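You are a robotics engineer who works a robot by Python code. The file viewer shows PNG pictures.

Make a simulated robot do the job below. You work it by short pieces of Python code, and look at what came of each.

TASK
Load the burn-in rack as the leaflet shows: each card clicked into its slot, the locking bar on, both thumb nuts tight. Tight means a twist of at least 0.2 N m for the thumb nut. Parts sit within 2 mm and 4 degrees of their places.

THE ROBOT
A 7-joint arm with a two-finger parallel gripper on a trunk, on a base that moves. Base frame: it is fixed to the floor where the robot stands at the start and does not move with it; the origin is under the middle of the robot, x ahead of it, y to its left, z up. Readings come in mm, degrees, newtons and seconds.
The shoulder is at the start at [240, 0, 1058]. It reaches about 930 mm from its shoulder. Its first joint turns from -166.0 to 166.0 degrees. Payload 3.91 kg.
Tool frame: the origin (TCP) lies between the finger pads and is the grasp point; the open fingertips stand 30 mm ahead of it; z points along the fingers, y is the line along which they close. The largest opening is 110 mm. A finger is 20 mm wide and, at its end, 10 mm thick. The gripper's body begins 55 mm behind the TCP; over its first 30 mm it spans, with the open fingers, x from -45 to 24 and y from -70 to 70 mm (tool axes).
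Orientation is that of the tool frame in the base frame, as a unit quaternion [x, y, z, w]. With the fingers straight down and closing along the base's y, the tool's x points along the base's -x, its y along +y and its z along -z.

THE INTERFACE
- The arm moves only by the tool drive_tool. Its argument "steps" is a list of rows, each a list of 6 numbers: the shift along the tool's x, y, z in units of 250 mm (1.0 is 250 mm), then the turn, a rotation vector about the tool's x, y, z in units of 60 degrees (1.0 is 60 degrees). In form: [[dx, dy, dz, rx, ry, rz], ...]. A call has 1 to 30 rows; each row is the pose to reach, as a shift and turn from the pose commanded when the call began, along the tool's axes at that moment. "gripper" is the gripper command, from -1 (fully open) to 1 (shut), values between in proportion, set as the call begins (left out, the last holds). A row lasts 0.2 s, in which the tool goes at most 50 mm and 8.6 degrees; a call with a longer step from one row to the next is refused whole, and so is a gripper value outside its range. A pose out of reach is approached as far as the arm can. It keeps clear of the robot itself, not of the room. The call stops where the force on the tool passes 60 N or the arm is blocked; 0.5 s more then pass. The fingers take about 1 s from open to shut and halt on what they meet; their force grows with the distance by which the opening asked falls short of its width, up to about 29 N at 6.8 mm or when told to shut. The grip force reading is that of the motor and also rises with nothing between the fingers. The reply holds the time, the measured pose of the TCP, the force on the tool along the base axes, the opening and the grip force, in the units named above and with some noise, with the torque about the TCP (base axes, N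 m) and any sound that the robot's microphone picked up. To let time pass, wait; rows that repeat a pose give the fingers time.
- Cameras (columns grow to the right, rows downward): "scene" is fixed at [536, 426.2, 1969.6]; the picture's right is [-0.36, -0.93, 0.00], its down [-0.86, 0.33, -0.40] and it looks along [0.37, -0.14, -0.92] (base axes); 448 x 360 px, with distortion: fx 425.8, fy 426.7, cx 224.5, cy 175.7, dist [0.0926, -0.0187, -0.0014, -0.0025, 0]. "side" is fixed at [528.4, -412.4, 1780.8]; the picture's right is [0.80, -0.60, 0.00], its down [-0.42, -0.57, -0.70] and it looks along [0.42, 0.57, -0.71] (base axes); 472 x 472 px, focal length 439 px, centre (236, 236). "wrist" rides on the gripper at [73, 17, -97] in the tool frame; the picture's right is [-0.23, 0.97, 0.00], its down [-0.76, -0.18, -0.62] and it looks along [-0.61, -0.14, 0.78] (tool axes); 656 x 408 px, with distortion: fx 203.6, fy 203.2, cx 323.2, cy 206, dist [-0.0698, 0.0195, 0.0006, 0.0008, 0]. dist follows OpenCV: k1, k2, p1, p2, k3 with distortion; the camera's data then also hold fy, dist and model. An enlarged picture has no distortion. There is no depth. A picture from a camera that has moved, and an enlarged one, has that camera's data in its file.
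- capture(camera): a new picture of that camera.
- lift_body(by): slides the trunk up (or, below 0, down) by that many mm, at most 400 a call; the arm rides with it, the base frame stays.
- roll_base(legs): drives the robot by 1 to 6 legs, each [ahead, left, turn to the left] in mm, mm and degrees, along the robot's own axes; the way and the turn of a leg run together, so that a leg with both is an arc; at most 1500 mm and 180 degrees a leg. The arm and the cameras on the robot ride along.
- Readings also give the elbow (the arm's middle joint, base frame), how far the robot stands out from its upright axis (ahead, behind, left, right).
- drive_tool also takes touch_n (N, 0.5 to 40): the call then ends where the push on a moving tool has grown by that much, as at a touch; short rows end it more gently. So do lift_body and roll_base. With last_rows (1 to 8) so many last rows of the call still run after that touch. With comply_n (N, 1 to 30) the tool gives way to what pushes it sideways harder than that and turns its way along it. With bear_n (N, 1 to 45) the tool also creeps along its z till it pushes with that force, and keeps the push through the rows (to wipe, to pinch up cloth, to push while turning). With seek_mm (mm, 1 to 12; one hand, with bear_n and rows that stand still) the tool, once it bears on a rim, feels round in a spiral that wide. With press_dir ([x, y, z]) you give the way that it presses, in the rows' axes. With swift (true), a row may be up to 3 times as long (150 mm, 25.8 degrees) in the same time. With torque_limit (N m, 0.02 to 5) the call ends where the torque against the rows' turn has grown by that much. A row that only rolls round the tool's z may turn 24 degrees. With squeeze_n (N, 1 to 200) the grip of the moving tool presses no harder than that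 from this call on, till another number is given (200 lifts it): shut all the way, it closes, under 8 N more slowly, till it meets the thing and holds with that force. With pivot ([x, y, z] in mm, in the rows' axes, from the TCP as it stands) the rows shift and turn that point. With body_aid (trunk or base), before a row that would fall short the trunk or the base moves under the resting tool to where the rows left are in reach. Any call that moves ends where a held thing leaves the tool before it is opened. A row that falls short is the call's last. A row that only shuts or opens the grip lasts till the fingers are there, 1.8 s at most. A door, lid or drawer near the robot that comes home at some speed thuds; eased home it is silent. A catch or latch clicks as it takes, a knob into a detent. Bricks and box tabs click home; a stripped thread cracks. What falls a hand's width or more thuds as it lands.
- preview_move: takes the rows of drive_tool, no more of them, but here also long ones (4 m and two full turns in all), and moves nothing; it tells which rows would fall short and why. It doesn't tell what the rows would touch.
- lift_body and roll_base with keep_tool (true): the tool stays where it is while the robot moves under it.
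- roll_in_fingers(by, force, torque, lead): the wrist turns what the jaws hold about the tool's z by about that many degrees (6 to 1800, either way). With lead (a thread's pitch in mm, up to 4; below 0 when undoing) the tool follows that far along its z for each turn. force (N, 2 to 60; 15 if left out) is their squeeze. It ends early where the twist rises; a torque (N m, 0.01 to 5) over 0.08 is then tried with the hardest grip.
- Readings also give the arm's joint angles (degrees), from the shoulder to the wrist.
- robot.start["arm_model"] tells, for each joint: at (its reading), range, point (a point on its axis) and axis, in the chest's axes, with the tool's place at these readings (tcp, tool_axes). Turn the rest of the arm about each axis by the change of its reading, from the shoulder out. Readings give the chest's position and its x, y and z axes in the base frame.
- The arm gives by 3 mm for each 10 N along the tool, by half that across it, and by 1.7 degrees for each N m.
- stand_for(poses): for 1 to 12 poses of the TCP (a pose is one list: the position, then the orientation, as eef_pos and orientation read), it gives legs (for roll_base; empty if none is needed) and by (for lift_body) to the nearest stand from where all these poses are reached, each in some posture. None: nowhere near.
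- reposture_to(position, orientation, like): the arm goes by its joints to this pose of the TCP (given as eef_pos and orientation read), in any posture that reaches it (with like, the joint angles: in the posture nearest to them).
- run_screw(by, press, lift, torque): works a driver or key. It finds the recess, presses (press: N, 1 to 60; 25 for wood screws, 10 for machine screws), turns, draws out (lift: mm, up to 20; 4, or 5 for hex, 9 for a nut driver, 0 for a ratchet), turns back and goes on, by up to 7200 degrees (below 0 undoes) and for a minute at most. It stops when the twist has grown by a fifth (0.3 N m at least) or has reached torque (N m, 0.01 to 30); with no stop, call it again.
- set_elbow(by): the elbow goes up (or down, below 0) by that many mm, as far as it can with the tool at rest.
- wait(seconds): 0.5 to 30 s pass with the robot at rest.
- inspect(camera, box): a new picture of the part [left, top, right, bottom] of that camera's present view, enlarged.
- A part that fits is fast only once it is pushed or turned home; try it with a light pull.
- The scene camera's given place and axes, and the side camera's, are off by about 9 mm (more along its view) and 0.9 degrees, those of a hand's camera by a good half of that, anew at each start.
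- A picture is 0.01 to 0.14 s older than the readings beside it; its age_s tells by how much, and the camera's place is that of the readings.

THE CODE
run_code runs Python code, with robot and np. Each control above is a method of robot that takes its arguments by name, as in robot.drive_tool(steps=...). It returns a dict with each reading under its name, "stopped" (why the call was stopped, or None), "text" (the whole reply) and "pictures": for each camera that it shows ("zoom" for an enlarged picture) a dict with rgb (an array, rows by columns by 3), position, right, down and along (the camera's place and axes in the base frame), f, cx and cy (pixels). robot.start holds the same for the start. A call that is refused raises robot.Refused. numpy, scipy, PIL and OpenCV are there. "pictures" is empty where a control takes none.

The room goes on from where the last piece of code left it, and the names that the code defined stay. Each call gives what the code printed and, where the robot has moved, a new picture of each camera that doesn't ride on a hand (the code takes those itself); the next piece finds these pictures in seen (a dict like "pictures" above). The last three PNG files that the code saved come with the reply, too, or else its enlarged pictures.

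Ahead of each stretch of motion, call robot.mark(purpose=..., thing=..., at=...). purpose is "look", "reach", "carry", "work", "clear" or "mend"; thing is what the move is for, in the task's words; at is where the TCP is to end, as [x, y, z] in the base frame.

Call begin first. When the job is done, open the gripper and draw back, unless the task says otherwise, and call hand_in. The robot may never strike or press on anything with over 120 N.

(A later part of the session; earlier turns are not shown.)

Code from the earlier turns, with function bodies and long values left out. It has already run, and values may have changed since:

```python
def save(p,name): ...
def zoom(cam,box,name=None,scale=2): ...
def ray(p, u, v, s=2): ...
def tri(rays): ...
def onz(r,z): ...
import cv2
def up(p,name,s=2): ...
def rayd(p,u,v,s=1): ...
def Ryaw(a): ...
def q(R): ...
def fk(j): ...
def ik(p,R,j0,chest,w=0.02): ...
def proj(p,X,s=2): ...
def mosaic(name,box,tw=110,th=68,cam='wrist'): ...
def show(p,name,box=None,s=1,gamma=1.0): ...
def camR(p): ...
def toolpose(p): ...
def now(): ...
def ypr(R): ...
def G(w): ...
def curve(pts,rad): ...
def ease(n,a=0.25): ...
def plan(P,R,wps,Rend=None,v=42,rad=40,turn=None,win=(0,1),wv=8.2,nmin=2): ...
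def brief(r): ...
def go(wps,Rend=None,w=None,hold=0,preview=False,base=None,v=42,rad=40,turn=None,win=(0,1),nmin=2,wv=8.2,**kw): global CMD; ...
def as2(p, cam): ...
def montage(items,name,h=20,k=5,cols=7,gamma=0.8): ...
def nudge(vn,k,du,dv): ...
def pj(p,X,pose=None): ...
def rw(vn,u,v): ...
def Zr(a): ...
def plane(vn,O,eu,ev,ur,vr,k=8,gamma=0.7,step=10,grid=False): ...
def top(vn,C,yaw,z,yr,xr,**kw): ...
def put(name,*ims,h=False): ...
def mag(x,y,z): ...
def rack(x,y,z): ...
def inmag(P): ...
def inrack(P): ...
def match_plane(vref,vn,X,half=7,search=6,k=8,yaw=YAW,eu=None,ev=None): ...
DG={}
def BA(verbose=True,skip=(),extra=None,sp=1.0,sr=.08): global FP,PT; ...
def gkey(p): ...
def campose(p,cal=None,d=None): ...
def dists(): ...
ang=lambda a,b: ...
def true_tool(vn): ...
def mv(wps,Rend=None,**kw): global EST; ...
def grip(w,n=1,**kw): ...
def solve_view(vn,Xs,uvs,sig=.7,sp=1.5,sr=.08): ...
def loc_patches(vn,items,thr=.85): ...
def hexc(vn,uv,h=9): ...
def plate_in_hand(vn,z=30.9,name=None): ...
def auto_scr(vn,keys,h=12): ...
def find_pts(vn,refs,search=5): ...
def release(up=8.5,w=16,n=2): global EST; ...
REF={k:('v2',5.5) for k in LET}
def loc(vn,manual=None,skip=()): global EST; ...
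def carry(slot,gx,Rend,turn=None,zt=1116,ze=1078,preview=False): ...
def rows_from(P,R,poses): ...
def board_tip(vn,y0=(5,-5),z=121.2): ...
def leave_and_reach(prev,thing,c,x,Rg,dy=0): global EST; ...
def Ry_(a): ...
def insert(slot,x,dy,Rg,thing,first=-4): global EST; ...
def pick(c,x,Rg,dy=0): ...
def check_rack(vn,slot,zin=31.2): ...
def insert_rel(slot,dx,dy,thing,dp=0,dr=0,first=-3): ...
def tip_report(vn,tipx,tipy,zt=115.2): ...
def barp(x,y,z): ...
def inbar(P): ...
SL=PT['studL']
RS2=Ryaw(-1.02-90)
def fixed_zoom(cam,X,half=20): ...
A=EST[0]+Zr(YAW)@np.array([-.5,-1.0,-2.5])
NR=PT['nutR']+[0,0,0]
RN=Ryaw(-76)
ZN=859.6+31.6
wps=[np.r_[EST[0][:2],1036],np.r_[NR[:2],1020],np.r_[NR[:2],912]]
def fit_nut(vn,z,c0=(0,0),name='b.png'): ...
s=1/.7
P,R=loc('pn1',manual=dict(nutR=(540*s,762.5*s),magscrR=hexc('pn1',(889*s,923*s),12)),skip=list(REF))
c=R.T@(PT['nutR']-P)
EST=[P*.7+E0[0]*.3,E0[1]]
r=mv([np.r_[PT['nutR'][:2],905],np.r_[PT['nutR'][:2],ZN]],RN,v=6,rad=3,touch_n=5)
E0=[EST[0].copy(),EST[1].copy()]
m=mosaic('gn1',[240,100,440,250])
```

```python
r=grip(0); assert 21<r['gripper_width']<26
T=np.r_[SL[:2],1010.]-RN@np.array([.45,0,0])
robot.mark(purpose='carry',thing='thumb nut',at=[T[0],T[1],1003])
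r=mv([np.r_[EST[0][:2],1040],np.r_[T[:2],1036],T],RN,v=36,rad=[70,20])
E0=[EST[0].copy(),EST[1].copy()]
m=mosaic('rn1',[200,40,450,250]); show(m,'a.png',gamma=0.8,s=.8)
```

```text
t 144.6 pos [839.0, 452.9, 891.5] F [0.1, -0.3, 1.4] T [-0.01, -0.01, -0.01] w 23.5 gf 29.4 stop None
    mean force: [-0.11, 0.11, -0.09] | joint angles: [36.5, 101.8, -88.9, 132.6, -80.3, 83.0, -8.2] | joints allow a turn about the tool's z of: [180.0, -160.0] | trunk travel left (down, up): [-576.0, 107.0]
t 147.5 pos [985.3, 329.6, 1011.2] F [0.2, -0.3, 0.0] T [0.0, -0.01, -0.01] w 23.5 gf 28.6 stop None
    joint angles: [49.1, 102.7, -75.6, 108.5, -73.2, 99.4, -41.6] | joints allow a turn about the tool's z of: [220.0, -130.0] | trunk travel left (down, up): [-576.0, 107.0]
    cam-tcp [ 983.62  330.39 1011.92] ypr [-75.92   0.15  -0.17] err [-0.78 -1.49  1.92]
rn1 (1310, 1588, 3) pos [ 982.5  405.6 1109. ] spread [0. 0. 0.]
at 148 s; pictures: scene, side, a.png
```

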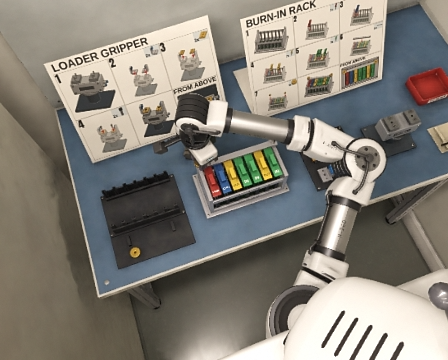

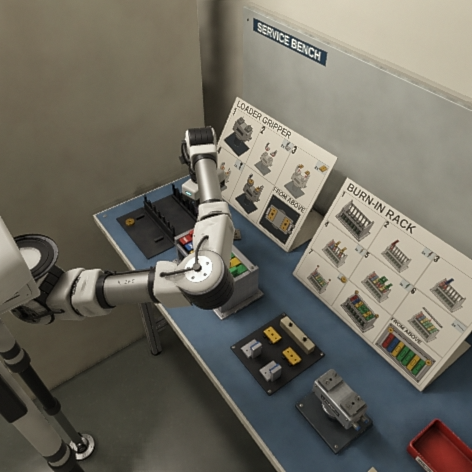

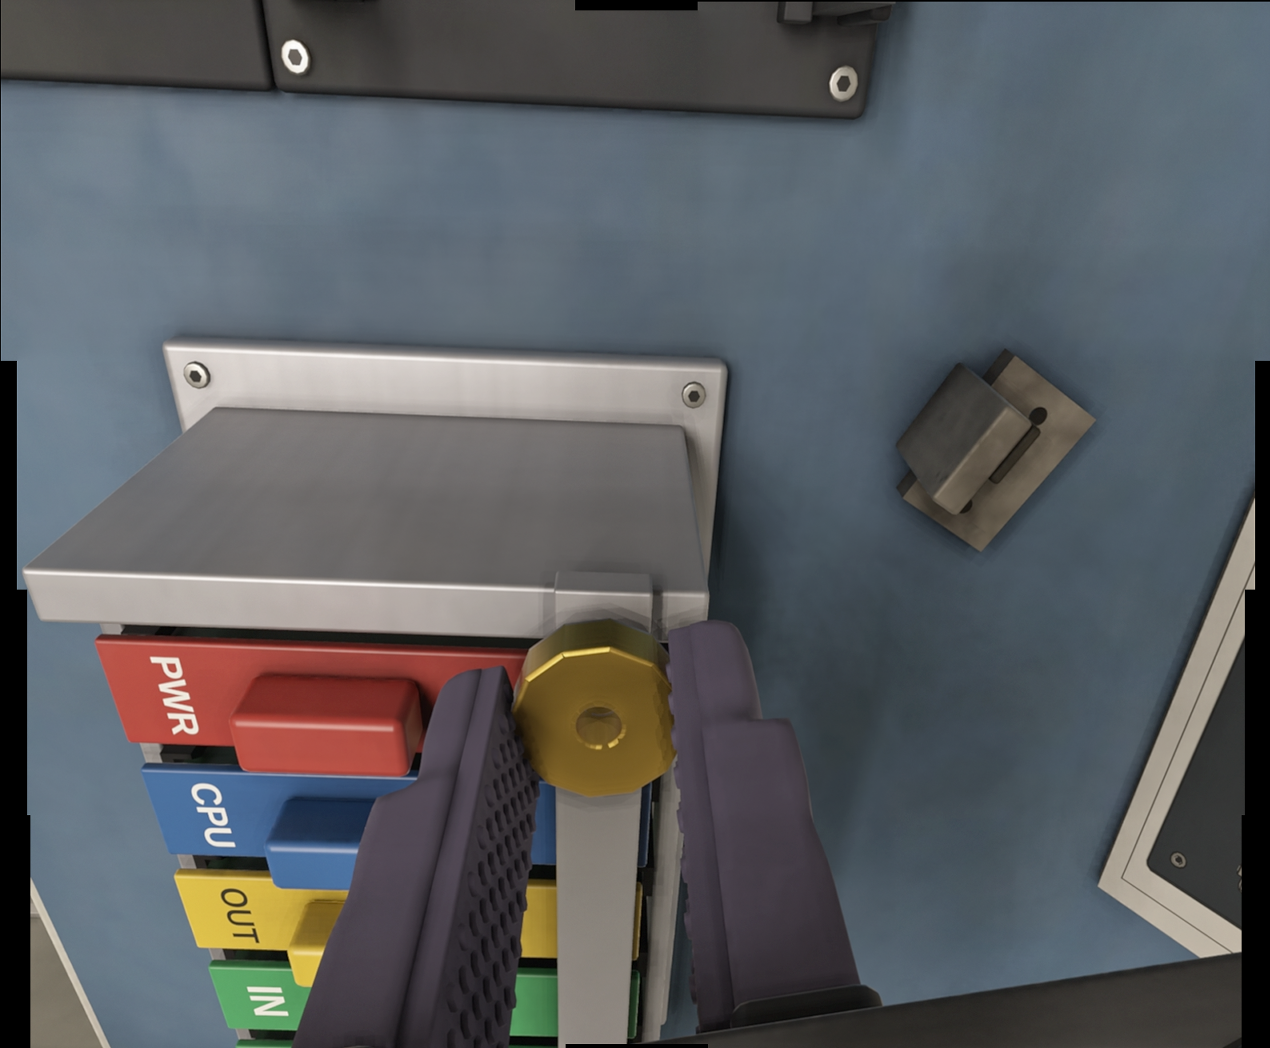

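```python
keep=[EST[0].copy(),EST[1].copy()]
s=1/.7
loc('rb2',manual=dict(scrBL=hexc('rb2',(576*s,149*s),14),scrFL=hexc('rb2',(40*s,316*s),14),wallL_bo=(560*s,170*s)),skip=list(REF))
print('stud from above',onz(rw('rb2',400.5*s,267.5*s),SL[2]),SL)
EST=keep; s=1/.8
P,R=loc('rn1',manual=dict(scrBL=hexc('rn1',(693*s,395*s),11),scrFL=hexc('rn1',(196*s,376*s),11),magscrR=hexc('rn1',(294*s,57*s),14),magscrBR=hexc('rn1',(843*s,83*s),14),wallL_fo=(23*s,572*s),wallL_bo=(708*s,592*s)),skip=list(REF))
print('stud in tool',R.T@(SL-P))
fit_nut('rn1',22.5)
```

```text
used ['scrBL', 'scrFL', 'wallL_bo']
rb2 delta [-1.57  0.16 -0.31  0.11 -0.17 -0.03] res px [0.52 0.11 2.12]
true-EST [ -0.8  -75.93 -24.06] mag [   9.66 -248.37  985.94] rack [ 39.02  26.85 985.94] ypr [-90.99  -0.23   0.07]
stud from above [983.9  332.39 972.5 ] [984.29 332.32 972.5 ]

used ['scrBL', 'scrFL', 'magscrR', 'magscrBR', 'wallL_fo', 'wallL_bo']
rn1 delta [ 0.39 -0.13 -0.92  0.04 -0.08  0.03] res px [0.55 0.69 0.25 0.11 0.37 3.16]
true-EST [-0.18 -1.55  0.95] mag [  10.27 -174.   1010.95] rack [  39.64  101.23 1010.95] ypr [-75.89   0.06  -0.13]
stud in tool [ 1.97  0.64 38.44]
at 148 s; pictures: b.png
```

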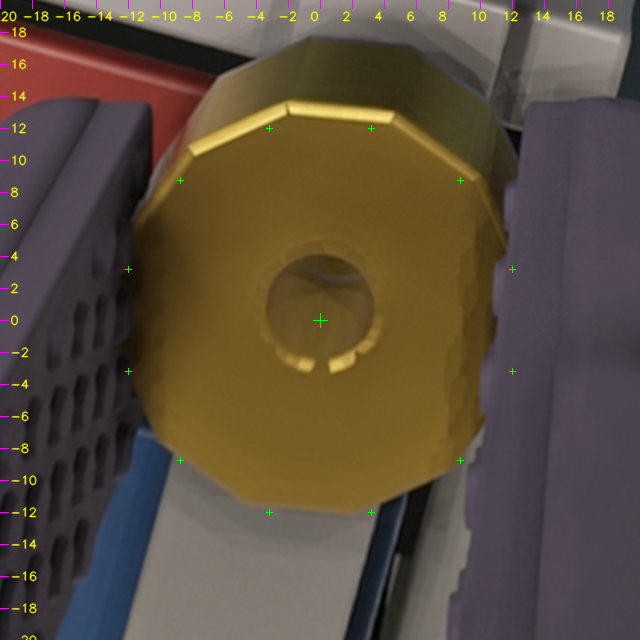

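```python
A=EST[0]+EST[1]@np.array([1.25,.4,2.5]); B=np.r_[A[:2],994]
r=mv([A,B],v=2,rad=1.5,touch_n=4)
m=mosaic('rn1b',[200,40,450,250]); show(m,'a.png',gamma=0.8,s=.8)
ims=[]
for cam in ('scene','side'):
    a=fixed_zoom(cam,SL,24)['rgb']; ims.append(cv2.resize(a,None,fx=600/a.shape[0],fy=600/a.shape[0],interpolation=cv2.INTER_CUBIC))
put('b.png',*ims,h=True)
```

```text
t 149.5 pos [984.5, 331.4, 1003.4] F [-1.9, -2.4, 0.0] T [-0.07, 0.02, -0.01] w 23.5 gf 28.4 stop stopped in row 8: the force on the tool changed by as much as was asked; the commanded pose now lies on the row's line, as far along as the tool got
    joint angles: [49.0, 102.1, -76.5, 108.9, -73.9, 98.8, -41.3] | joints allow a turn about the tool's z of: [220.0, -130.0] | trunk travel left (down, up): [-575.0, 107.0] | stopped in row 8: the force on the tool changed by as much as was asked; the commanded pose now lies on the row's line, as far along as the tool got
    cam-tcp [ 984.67  331.99 1002.9 ] ypr [-75.88   0.33  -0.23] err [0.4  0.36 8.9 ]
    EST reset from readings
rn1b (1310, 1588, 3) pos [ 983.8  407.3 1099.9] spread [0. 0. 0.]
at 150 s; pictures: scene, side, a.png, b.png
```

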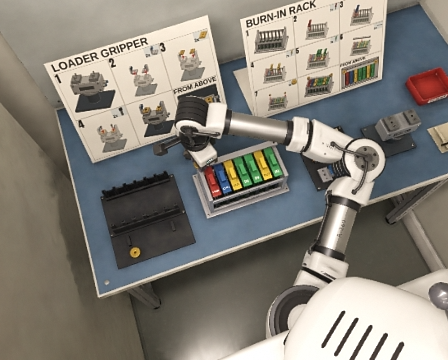

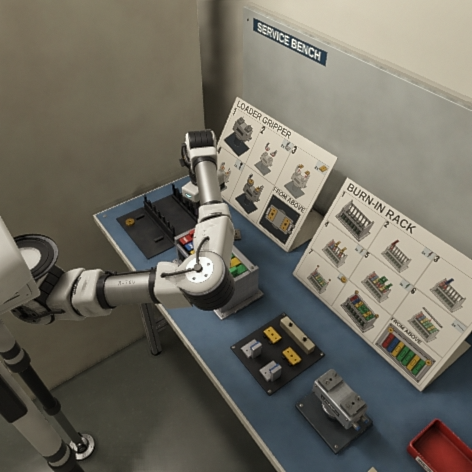

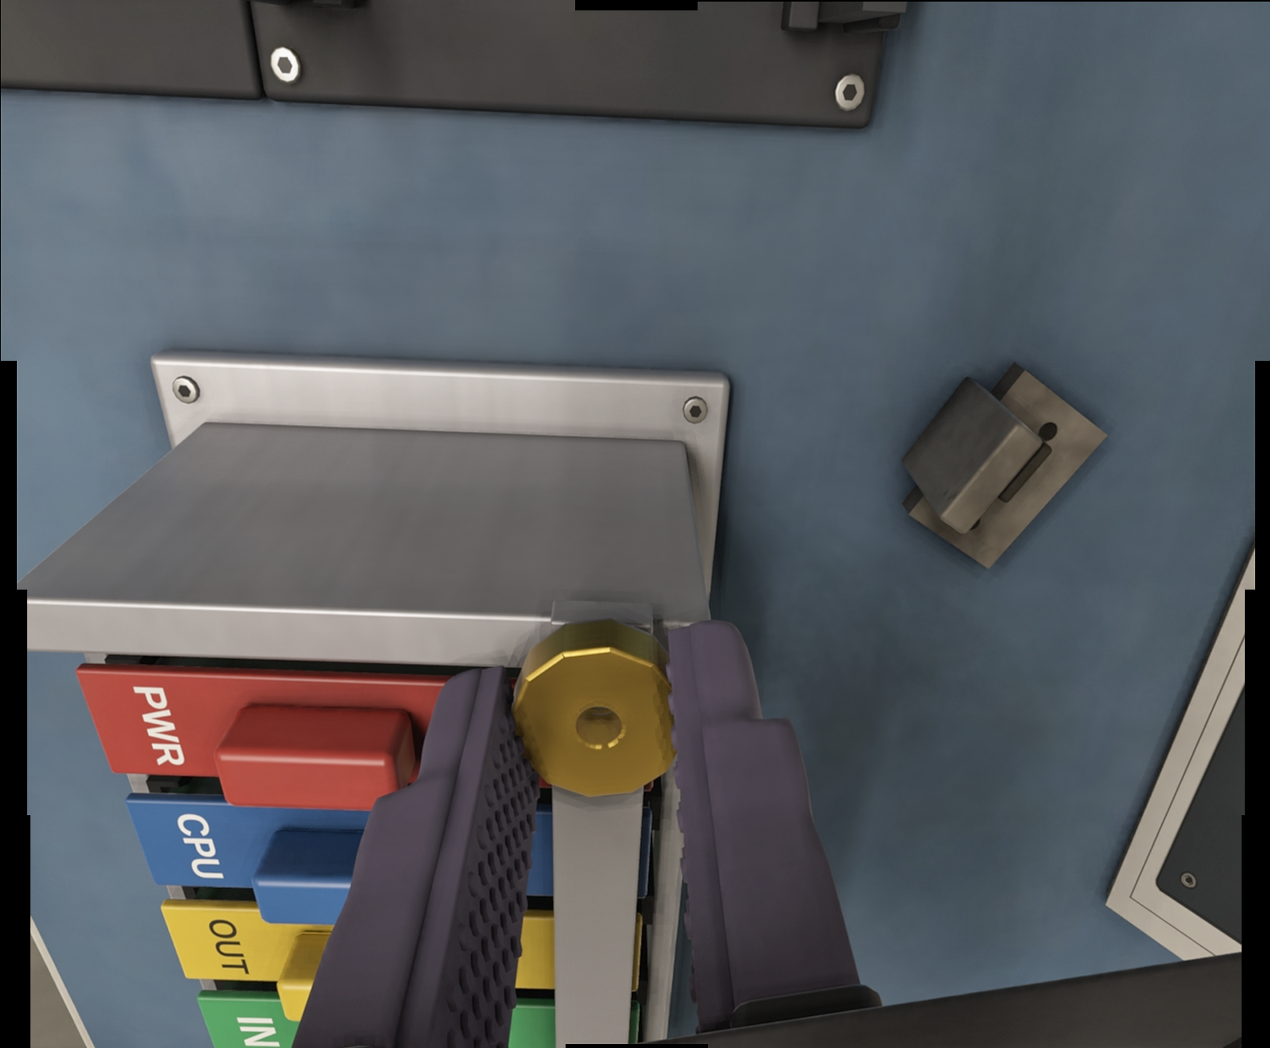

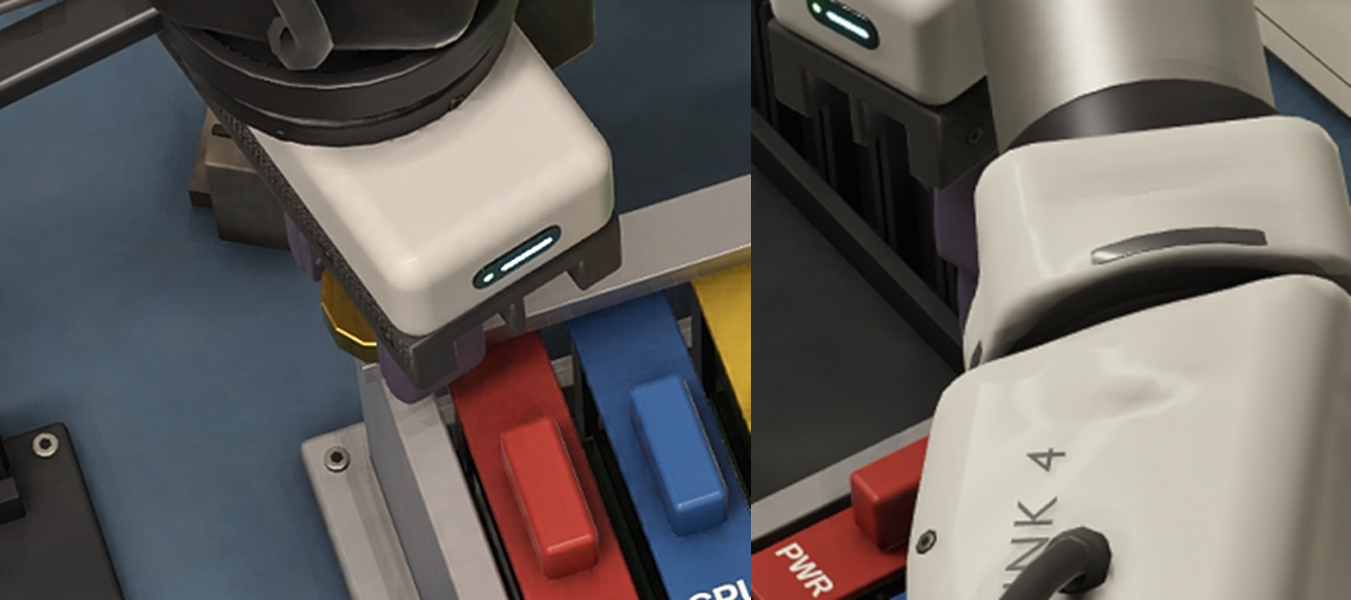

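```python
s=1/.8
P,R=loc('rn1b',manual=dict(scrBL=hexc('rn1b',(695*s,410*s),11),scrFL=hexc('rn1b',(185*s,390*s),11),magscrR=hexc('rn1b',(284*s,65*s),14),magscrBR=hexc('rn1b',(849*s,92*s),14)),skip=list(REF))
print('stud in tool',R.T@(SL-P))
```

```text
used ['scrBL', 'scrFL', 'magscrR', 'magscrBR']
rn1b delta [ 0.23 -0.21 -0.44  0.01 -0.02 -0.  ] res px [0.06 0.6  0.64 0.19]
true-EST [ 0.34  0.11 -0.71] mag [  10.99 -172.52 1002.44] rack [  40.35  102.71 1002.44] ypr [-75.88   0.31  -0.22]
stud in tool [ 0.73 -0.31 29.93]
at 150 s; pictures: none, as the robot has not moved
```

```python
robot.mark(purpose='work',thing='thumb nut',at=[SL[0],SL[1],994.6])
angs=[6,20,42,65,88,111,134,157,176,188]
rows=[[0,0,0,0,0,a/60.] for a in angs]
try:
    r=robot.drive_tool(steps=rows,bear_n=4,torque_limit=0.15,pivot=[0.7,0,0])
except robot.Refused as e:
    print('refused',e); r=robot.drive_tool(steps=rows,bear_n=4,torque_limit=0.15)
brief(r); Pn,Rn=now(); print(Pn,ypr(Rn))
m=mosaic('rn1c',[200,20,450,250]); show(m,'a.png',gamma=0.8,s=.8)
```

```text
t 152.2 pos [983.9, 333.2, 1002.0] F [-1.0, -4.8, 4.9] T [-0.06, 0.01, 0.06] w 23.0 gf 29.2 stop None
    joint angles: [51.3, 125.1, -92.3, 109.0, -56.8, 77.6, 137.6] | joints allow a turn about the tool's z of: [30.0, -320.0] | trunk travel left (down, up): [-575.0, 107.0]
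[ 983.59  333.66 1001.64] [95.8  0.2 -0.1]
rn1c (1441, 1601, 3) pos [ 974.5  259.5 1099.1] spread [0. 0. 0.]
at 152 s; pictures: scene, side, a.png
```

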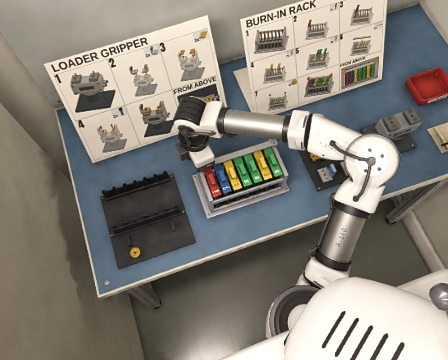

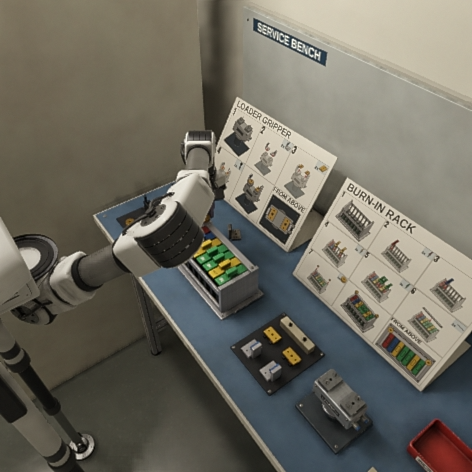

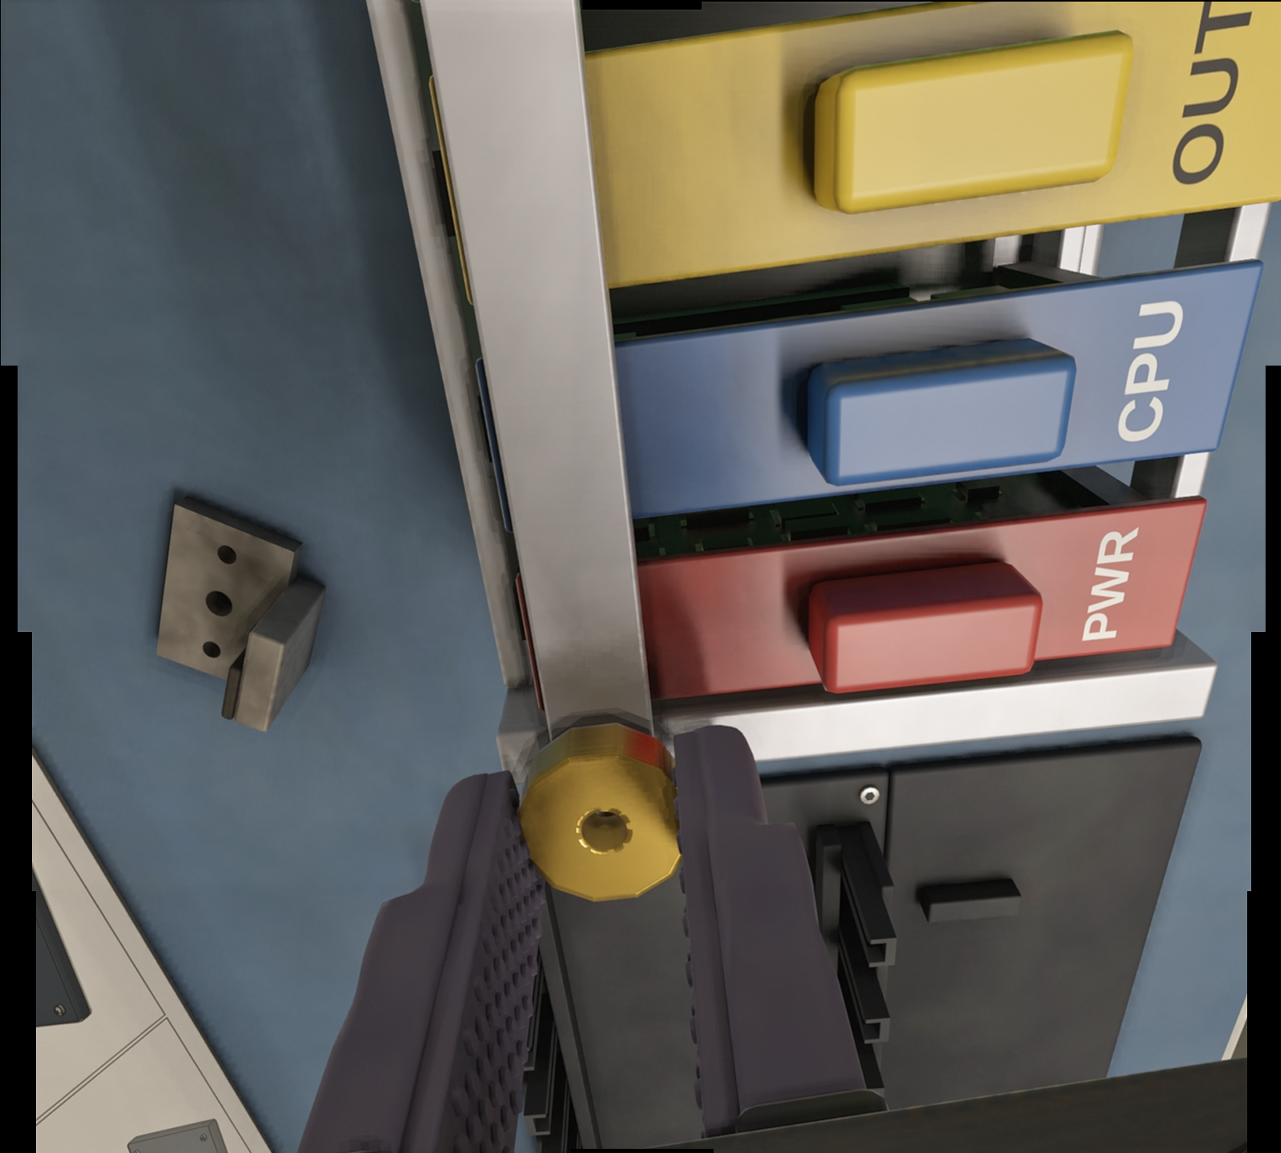

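```python
def swing_back(shift_base,ang,w=33):
    Pn,Rn=now(); d=(Rn.T@np.array(shift_base,float))/250.
    angs=-np.r_[8,8+ease(int(np.ceil((ang-8)/23/.8)),.2)*(ang-8)]
    rows=[[0]*6]+[[d[0],d[1],d[2],0,0,a/60.] for a in angs]
    r=robot.drive_tool(steps=rows,gripper=G(w)); brief(r); return r
r=swing_back([-.15,-1.3,1.6],180)
m=mosaic('rn1d',[200,40,450,250]); show(m,'a.png',gamma=0.8,s=.8)
SK=[k for k in REF if k not in('scrBL','scrFL','magscrR','magscrBR')]
P,R=loc('rn1d',skip=SK); print('stud in tool',R.T@(SL-P))
fit_nut('rn1d',22.5)
```

```text
t 155.9 pos [985.7, 332.2, 1001.6] F [0.5, 0.2, 0.1] T [-0.01, 0.01, -0.01] w 33.2 gf 0.0 stop None
    joint angles: [48.8, 102.2, -76.6, 108.7, -73.8, 98.7, -33.3] | joints allow a turn about the tool's z of: [210.0, -140.0] | trunk travel left (down, up): [-576.0, 107.0]
rn1d (1310, 1588, 3) pos [ 994.7  407.8 1098.6] spread [0. 0. 0.]
magscrR 0.87; scrBL 0.74; scrFL 0.49; magscrBR 0.91; 
used ['magscrR', 'scrBL', 'magscrBR']
rn1d delta [ 0.04 -0.64  0.43 -0.02 -0.02  0.01] res px [0.39 1.39 0.72]
true-EST [ 0.4   0.77 -0.51] mag [  11.39 -171.75 1001.93] rack [  40.75  103.48 1001.93] ypr [-83.88   0.22  -0.12]
stud in tool [-0.08 -0.95 29.43]
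at 156 s; pictures: scene, side, a.png, b.png
```

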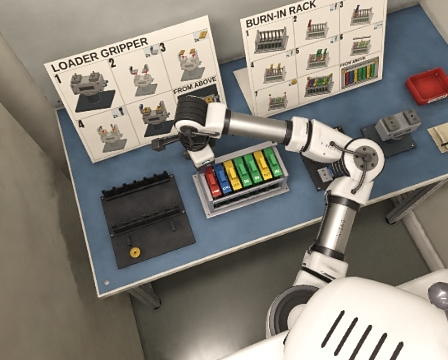

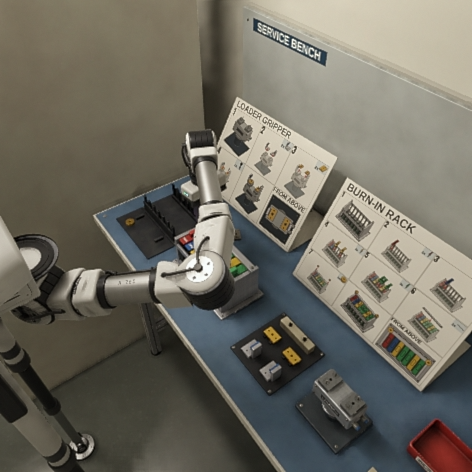

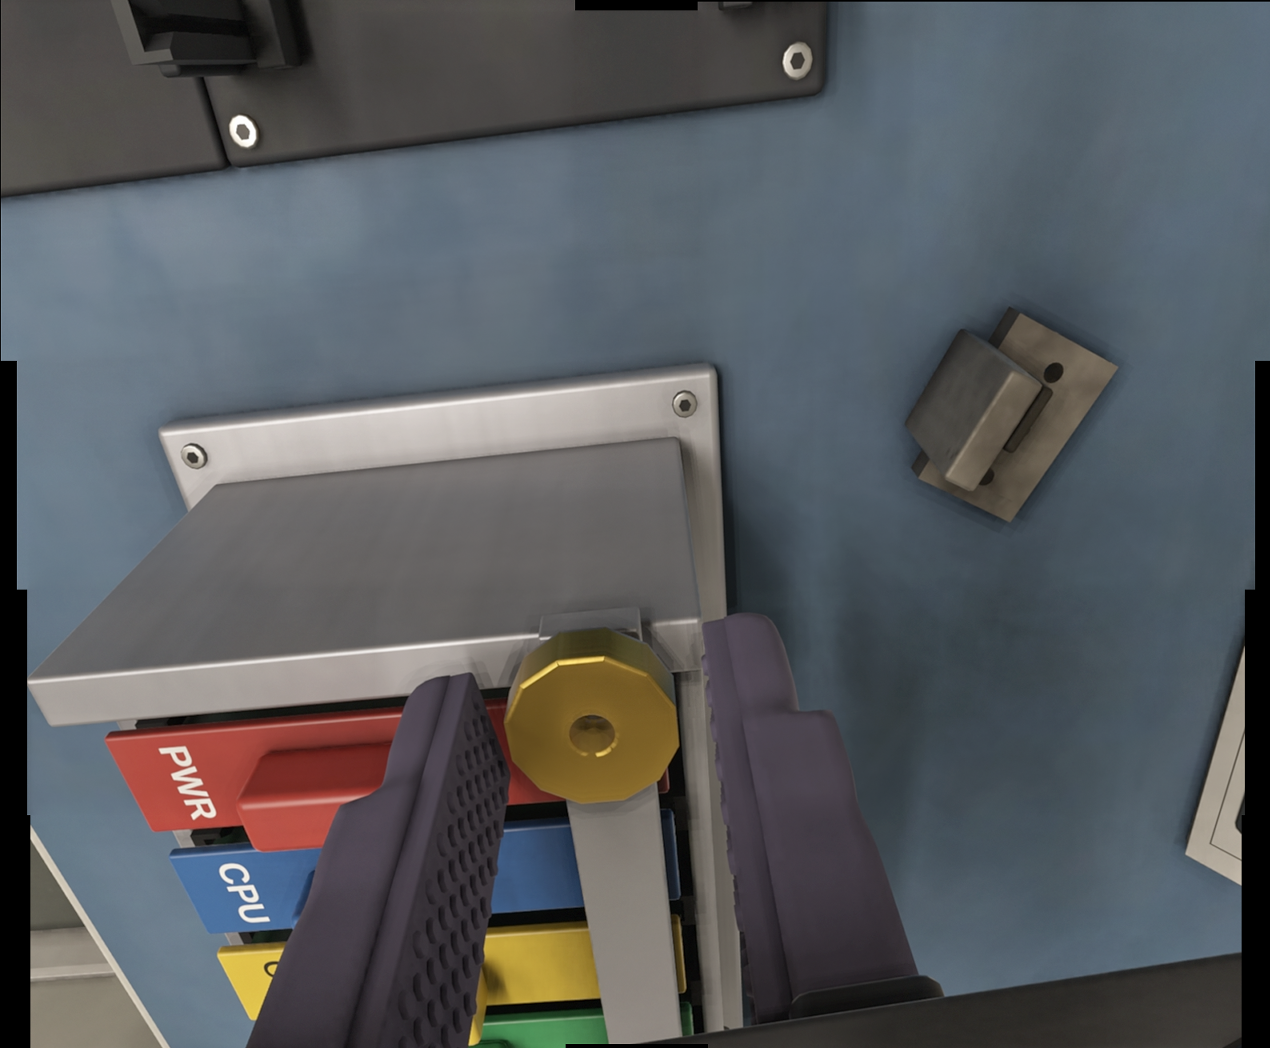

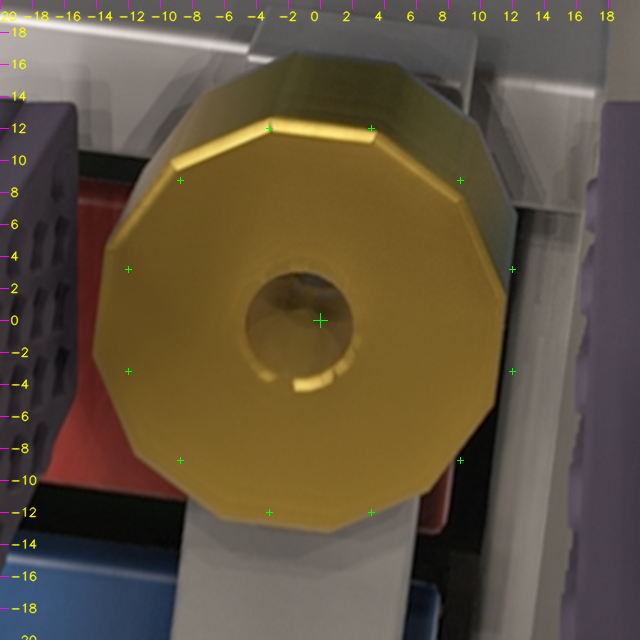

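```python
r=robot.drive_tool(steps=[[-.15/250,-.95/250,0,0,0,0]],gripper=G(28)); brief(r)
r=robot.roll_in_fingers(by=1800,force=15,torque=0.32,lead=1.0); print(r['text'])
m=mosaic('rn1e',[200,40,450,250]); show(m,'a.png',gamma=0.8,s=.8); Pn,Rn=now(); print(Pn,ypr(Rn))
fit_nut('rn1e',22.5)
```

```text
t 156.5 pos [983.9, 332.8, 1002.0] F [0.0, 0.1, 0.1] T [0.04, -0.01, -0.01] w 28.5 gf 0.0 stop None
    joint angles: [48.9, 102.2, -76.5, 109.0, -73.9, 98.6, -33.1] | joints allow a turn about the tool's z of: [210.0, -140.0] | trunk travel left (down, up): [-576.0, 107.0]
t: 215.4
eef_pos: [984.4, 331.8, 997.2]
orientation: [-0.682, 0.731, 0.002, 0.006]
wrist_force: [0.3, -0.2, -0.3]
mean force: [-0.06, 0.08, 0.22]
wrist_torque: [0.0, 0.0, 0.03]
gripper_width: 37.6
grasp_force: 0.0
joint angles: [52.1, 123.8, -91.4, 109.7, -58.0, 77.3, 148.0]
elbow: [751.0, 60.0, 1257.4]
trunk travel left (down, up): [-575.0, 107.0]
robot x, y, heading: [298.2, 268.1, 0.1]
stands out: [745.0, 340.0, 340.0, 340.0]
chest position: [436.4, 272.6, 1059.8]
chest axes: [[1.0, 0.0058, 0.0], [-0.0058, 1.0, 0.0], [0.0, 0.0, 1.0]]
fingers rolled: 1090.0
strokes: 7
rn1e (1310, 1588, 3) pos [ 961.2  260.1 1094.9] spread [0. 0. 0.]
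[983.92 332.87 998.62] [85.99 -0.45  0.67]
at 215 s; pictures: scene, side, a.png, b.png
```

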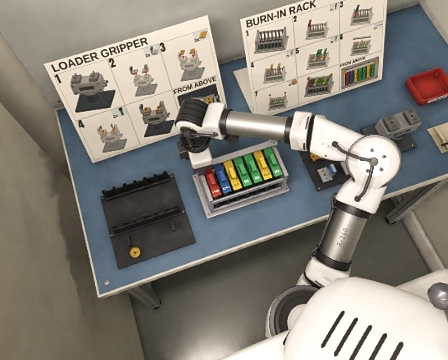

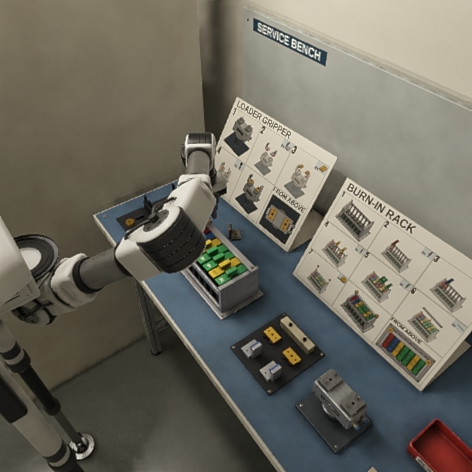

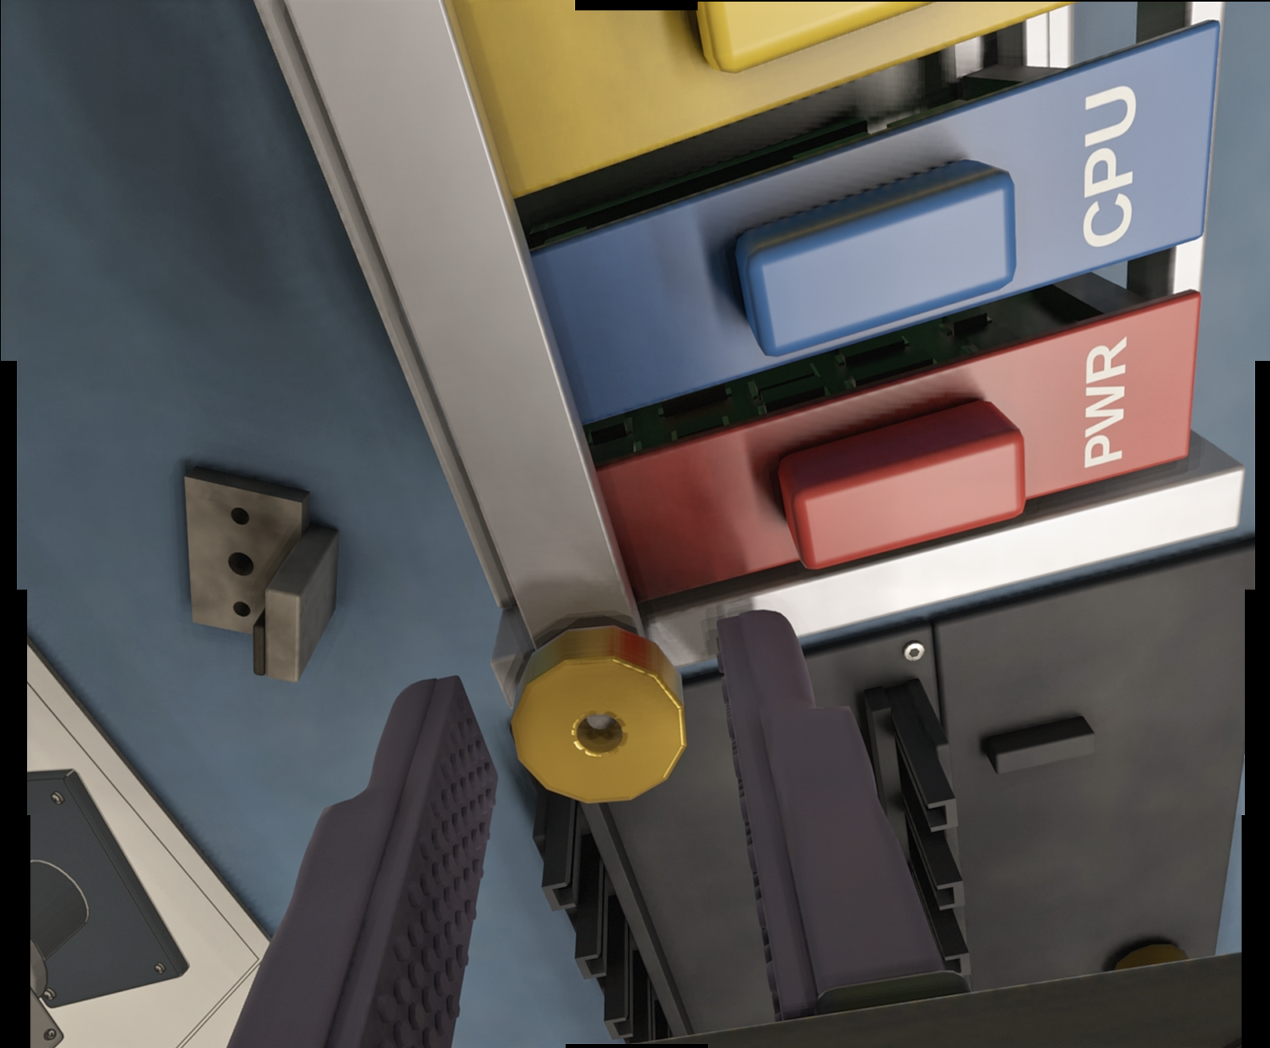

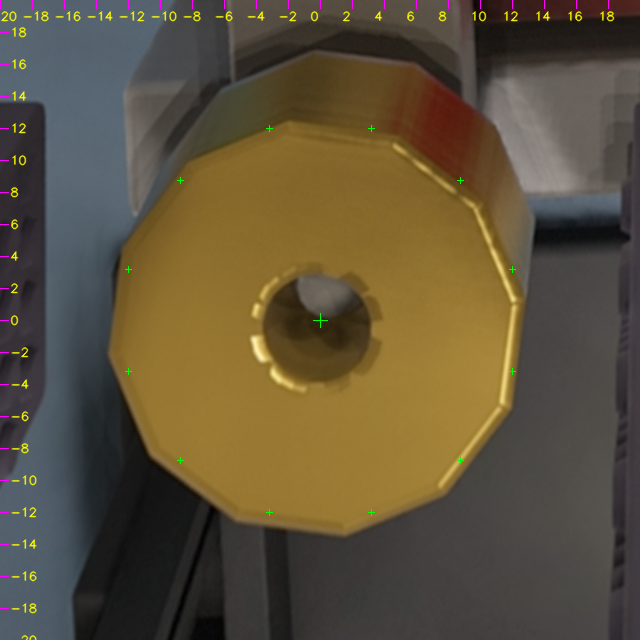

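```python
r=robot.roll_in_fingers(by=1800,force=15,torque=0.32,lead=1.0); print(r['text'])
m=mosaic('rn1f',[200,40,450,250]); show(m,'a.png',gamma=0.8,s=.8); Pn,Rn=now(); print(Pn,ypr(Rn))
fit_nut('rn1f',22.5)
```

```text
t: 250.6
eef_pos: [984.5, 332.6, 997.2]
orientation: [0.987, 0.162, 0.005, -0.003]
wrist_force: [0.3, 0.1, -0.9]
mean force: [0.03, 0.07, -0.35]
wrist_torque: [-0.04, 0.04, 0.0]
gripper_width: 36.9
grasp_force: 0.1
joint angles: [51.1, 110.0, -82.2, 109.8, -68.8, 89.6, 41.8]
elbow: [774.8, 34.8, 1187.3]
trunk travel left (down, up): [-574.0, 108.0]
robot x, y, heading: [298.2, 268.1, 0.1]
stands out: [787.0, 340.0, 340.0, 340.0]
chest position: [436.4, 272.6, 1059.8]
chest axes: [[1.0, 0.0058, 0.0], [-0.0058, 1.0, 0.0], [0.0, 0.0, 1.0]]
fingers rolled: 209.0
strokes: 4
stopped: it turns too hard, or the strokes slip, at about 0.30 N m
rn1f (1310, 1588, 3) pos [1057.9  337.9 1094.6] spread [0. 0. 0.]
[984.23 331.34 996.56] [-161.53   -0.54    0.32]
at 251 s; pictures: scene, side, a.png, b.png
```

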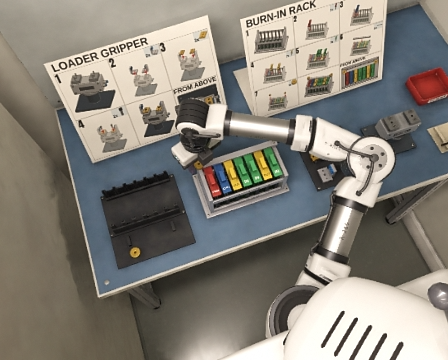

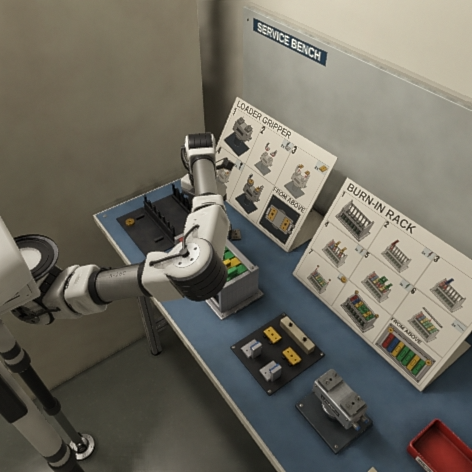

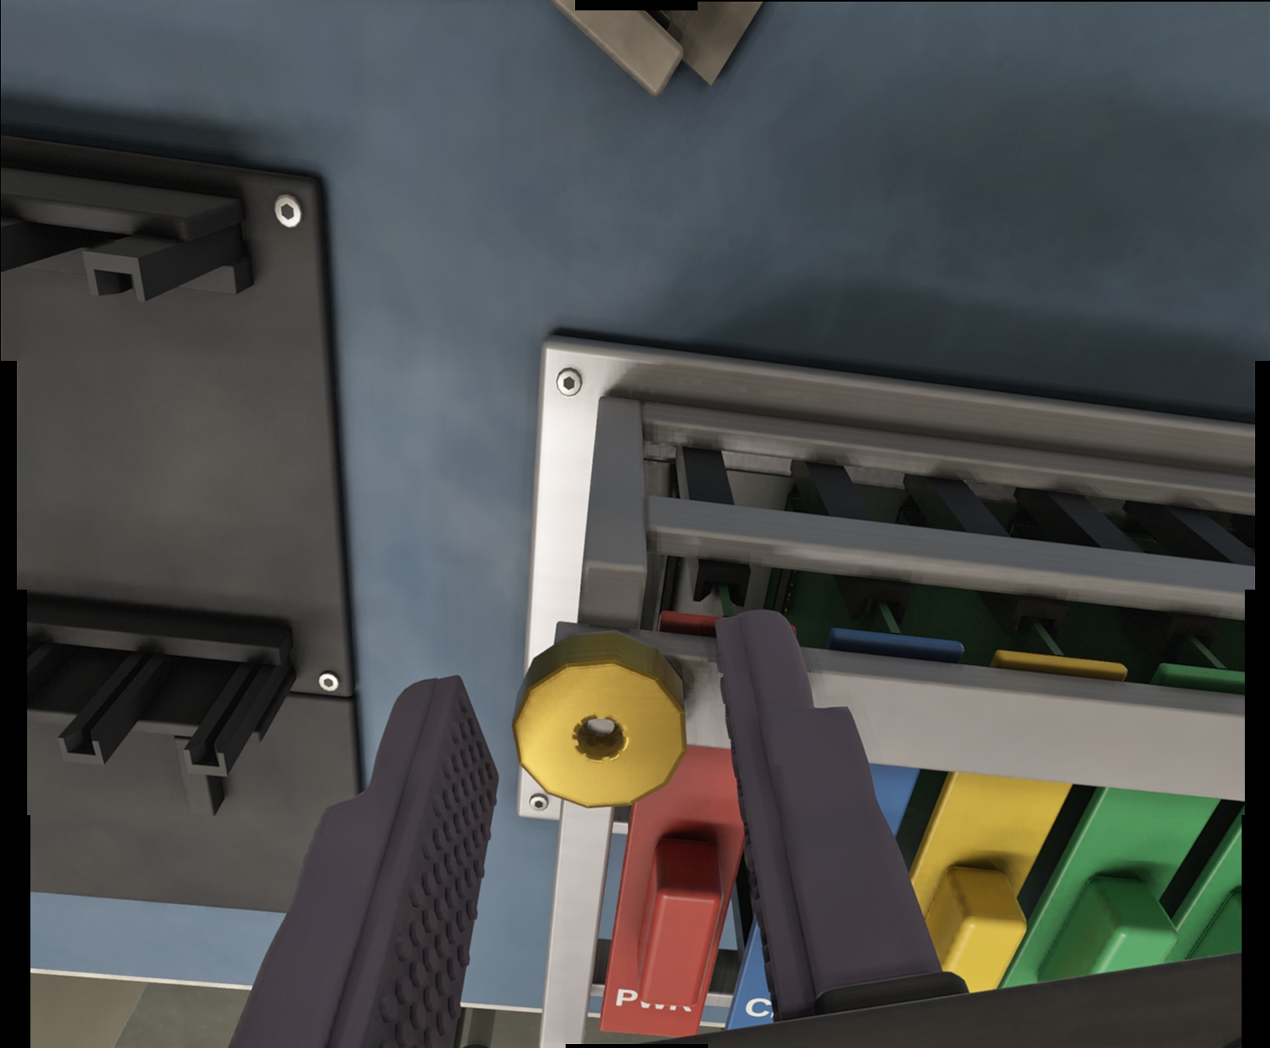

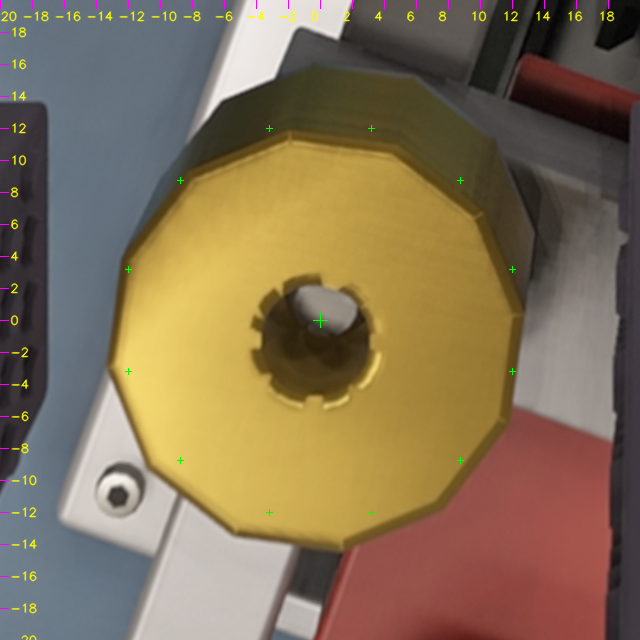

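```python
P,R=loc('rn1f',skip=SK); print('stud in tool',R.T@(SL-P))
def big(z,h=600,g=.7):
    a=(255*(z['rgb']/255.)**g).astype(np.uint8); return cv2.resize(a,None,fx=h/a.shape[0],fy=h/a.shape[0],interpolation=cv2.INTER_CUBIC)
put('a.png',big(fixed_zoom('side',SL,14)),big(fixed_zoom('scene',SL,14)),h=True)
put('b.png',big(fixed_zoom('side',PT['nutL'],12),g=.5),big(fixed_zoom('side',PT['nutR'],12),g=.5),h=True)
put('c.png',big(zoom('scene',[268,75,304,105])),big(zoom('side',[306,262,352,308])),h=True)
```

```text
magscrR 0.84; scrBL 0.56; scrFL 0.5; magscrBR 0.87; 
used ['magscrR', 'magscrBR']
rn1f delta [ 0.01  1.27  0.39  0.01 -0.01  0.04] res px [0.26 0.21]
true-EST [-1.08  0.   -5.  ] mag [  10.31 -171.75  996.93] rack [ 39.68 103.48 996.93] ypr [-161.49   -0.55    0.33]
stud in tool [-0.33  0.32 24.42]
at 251 s; pictures: a.png, b.png, c.png
```

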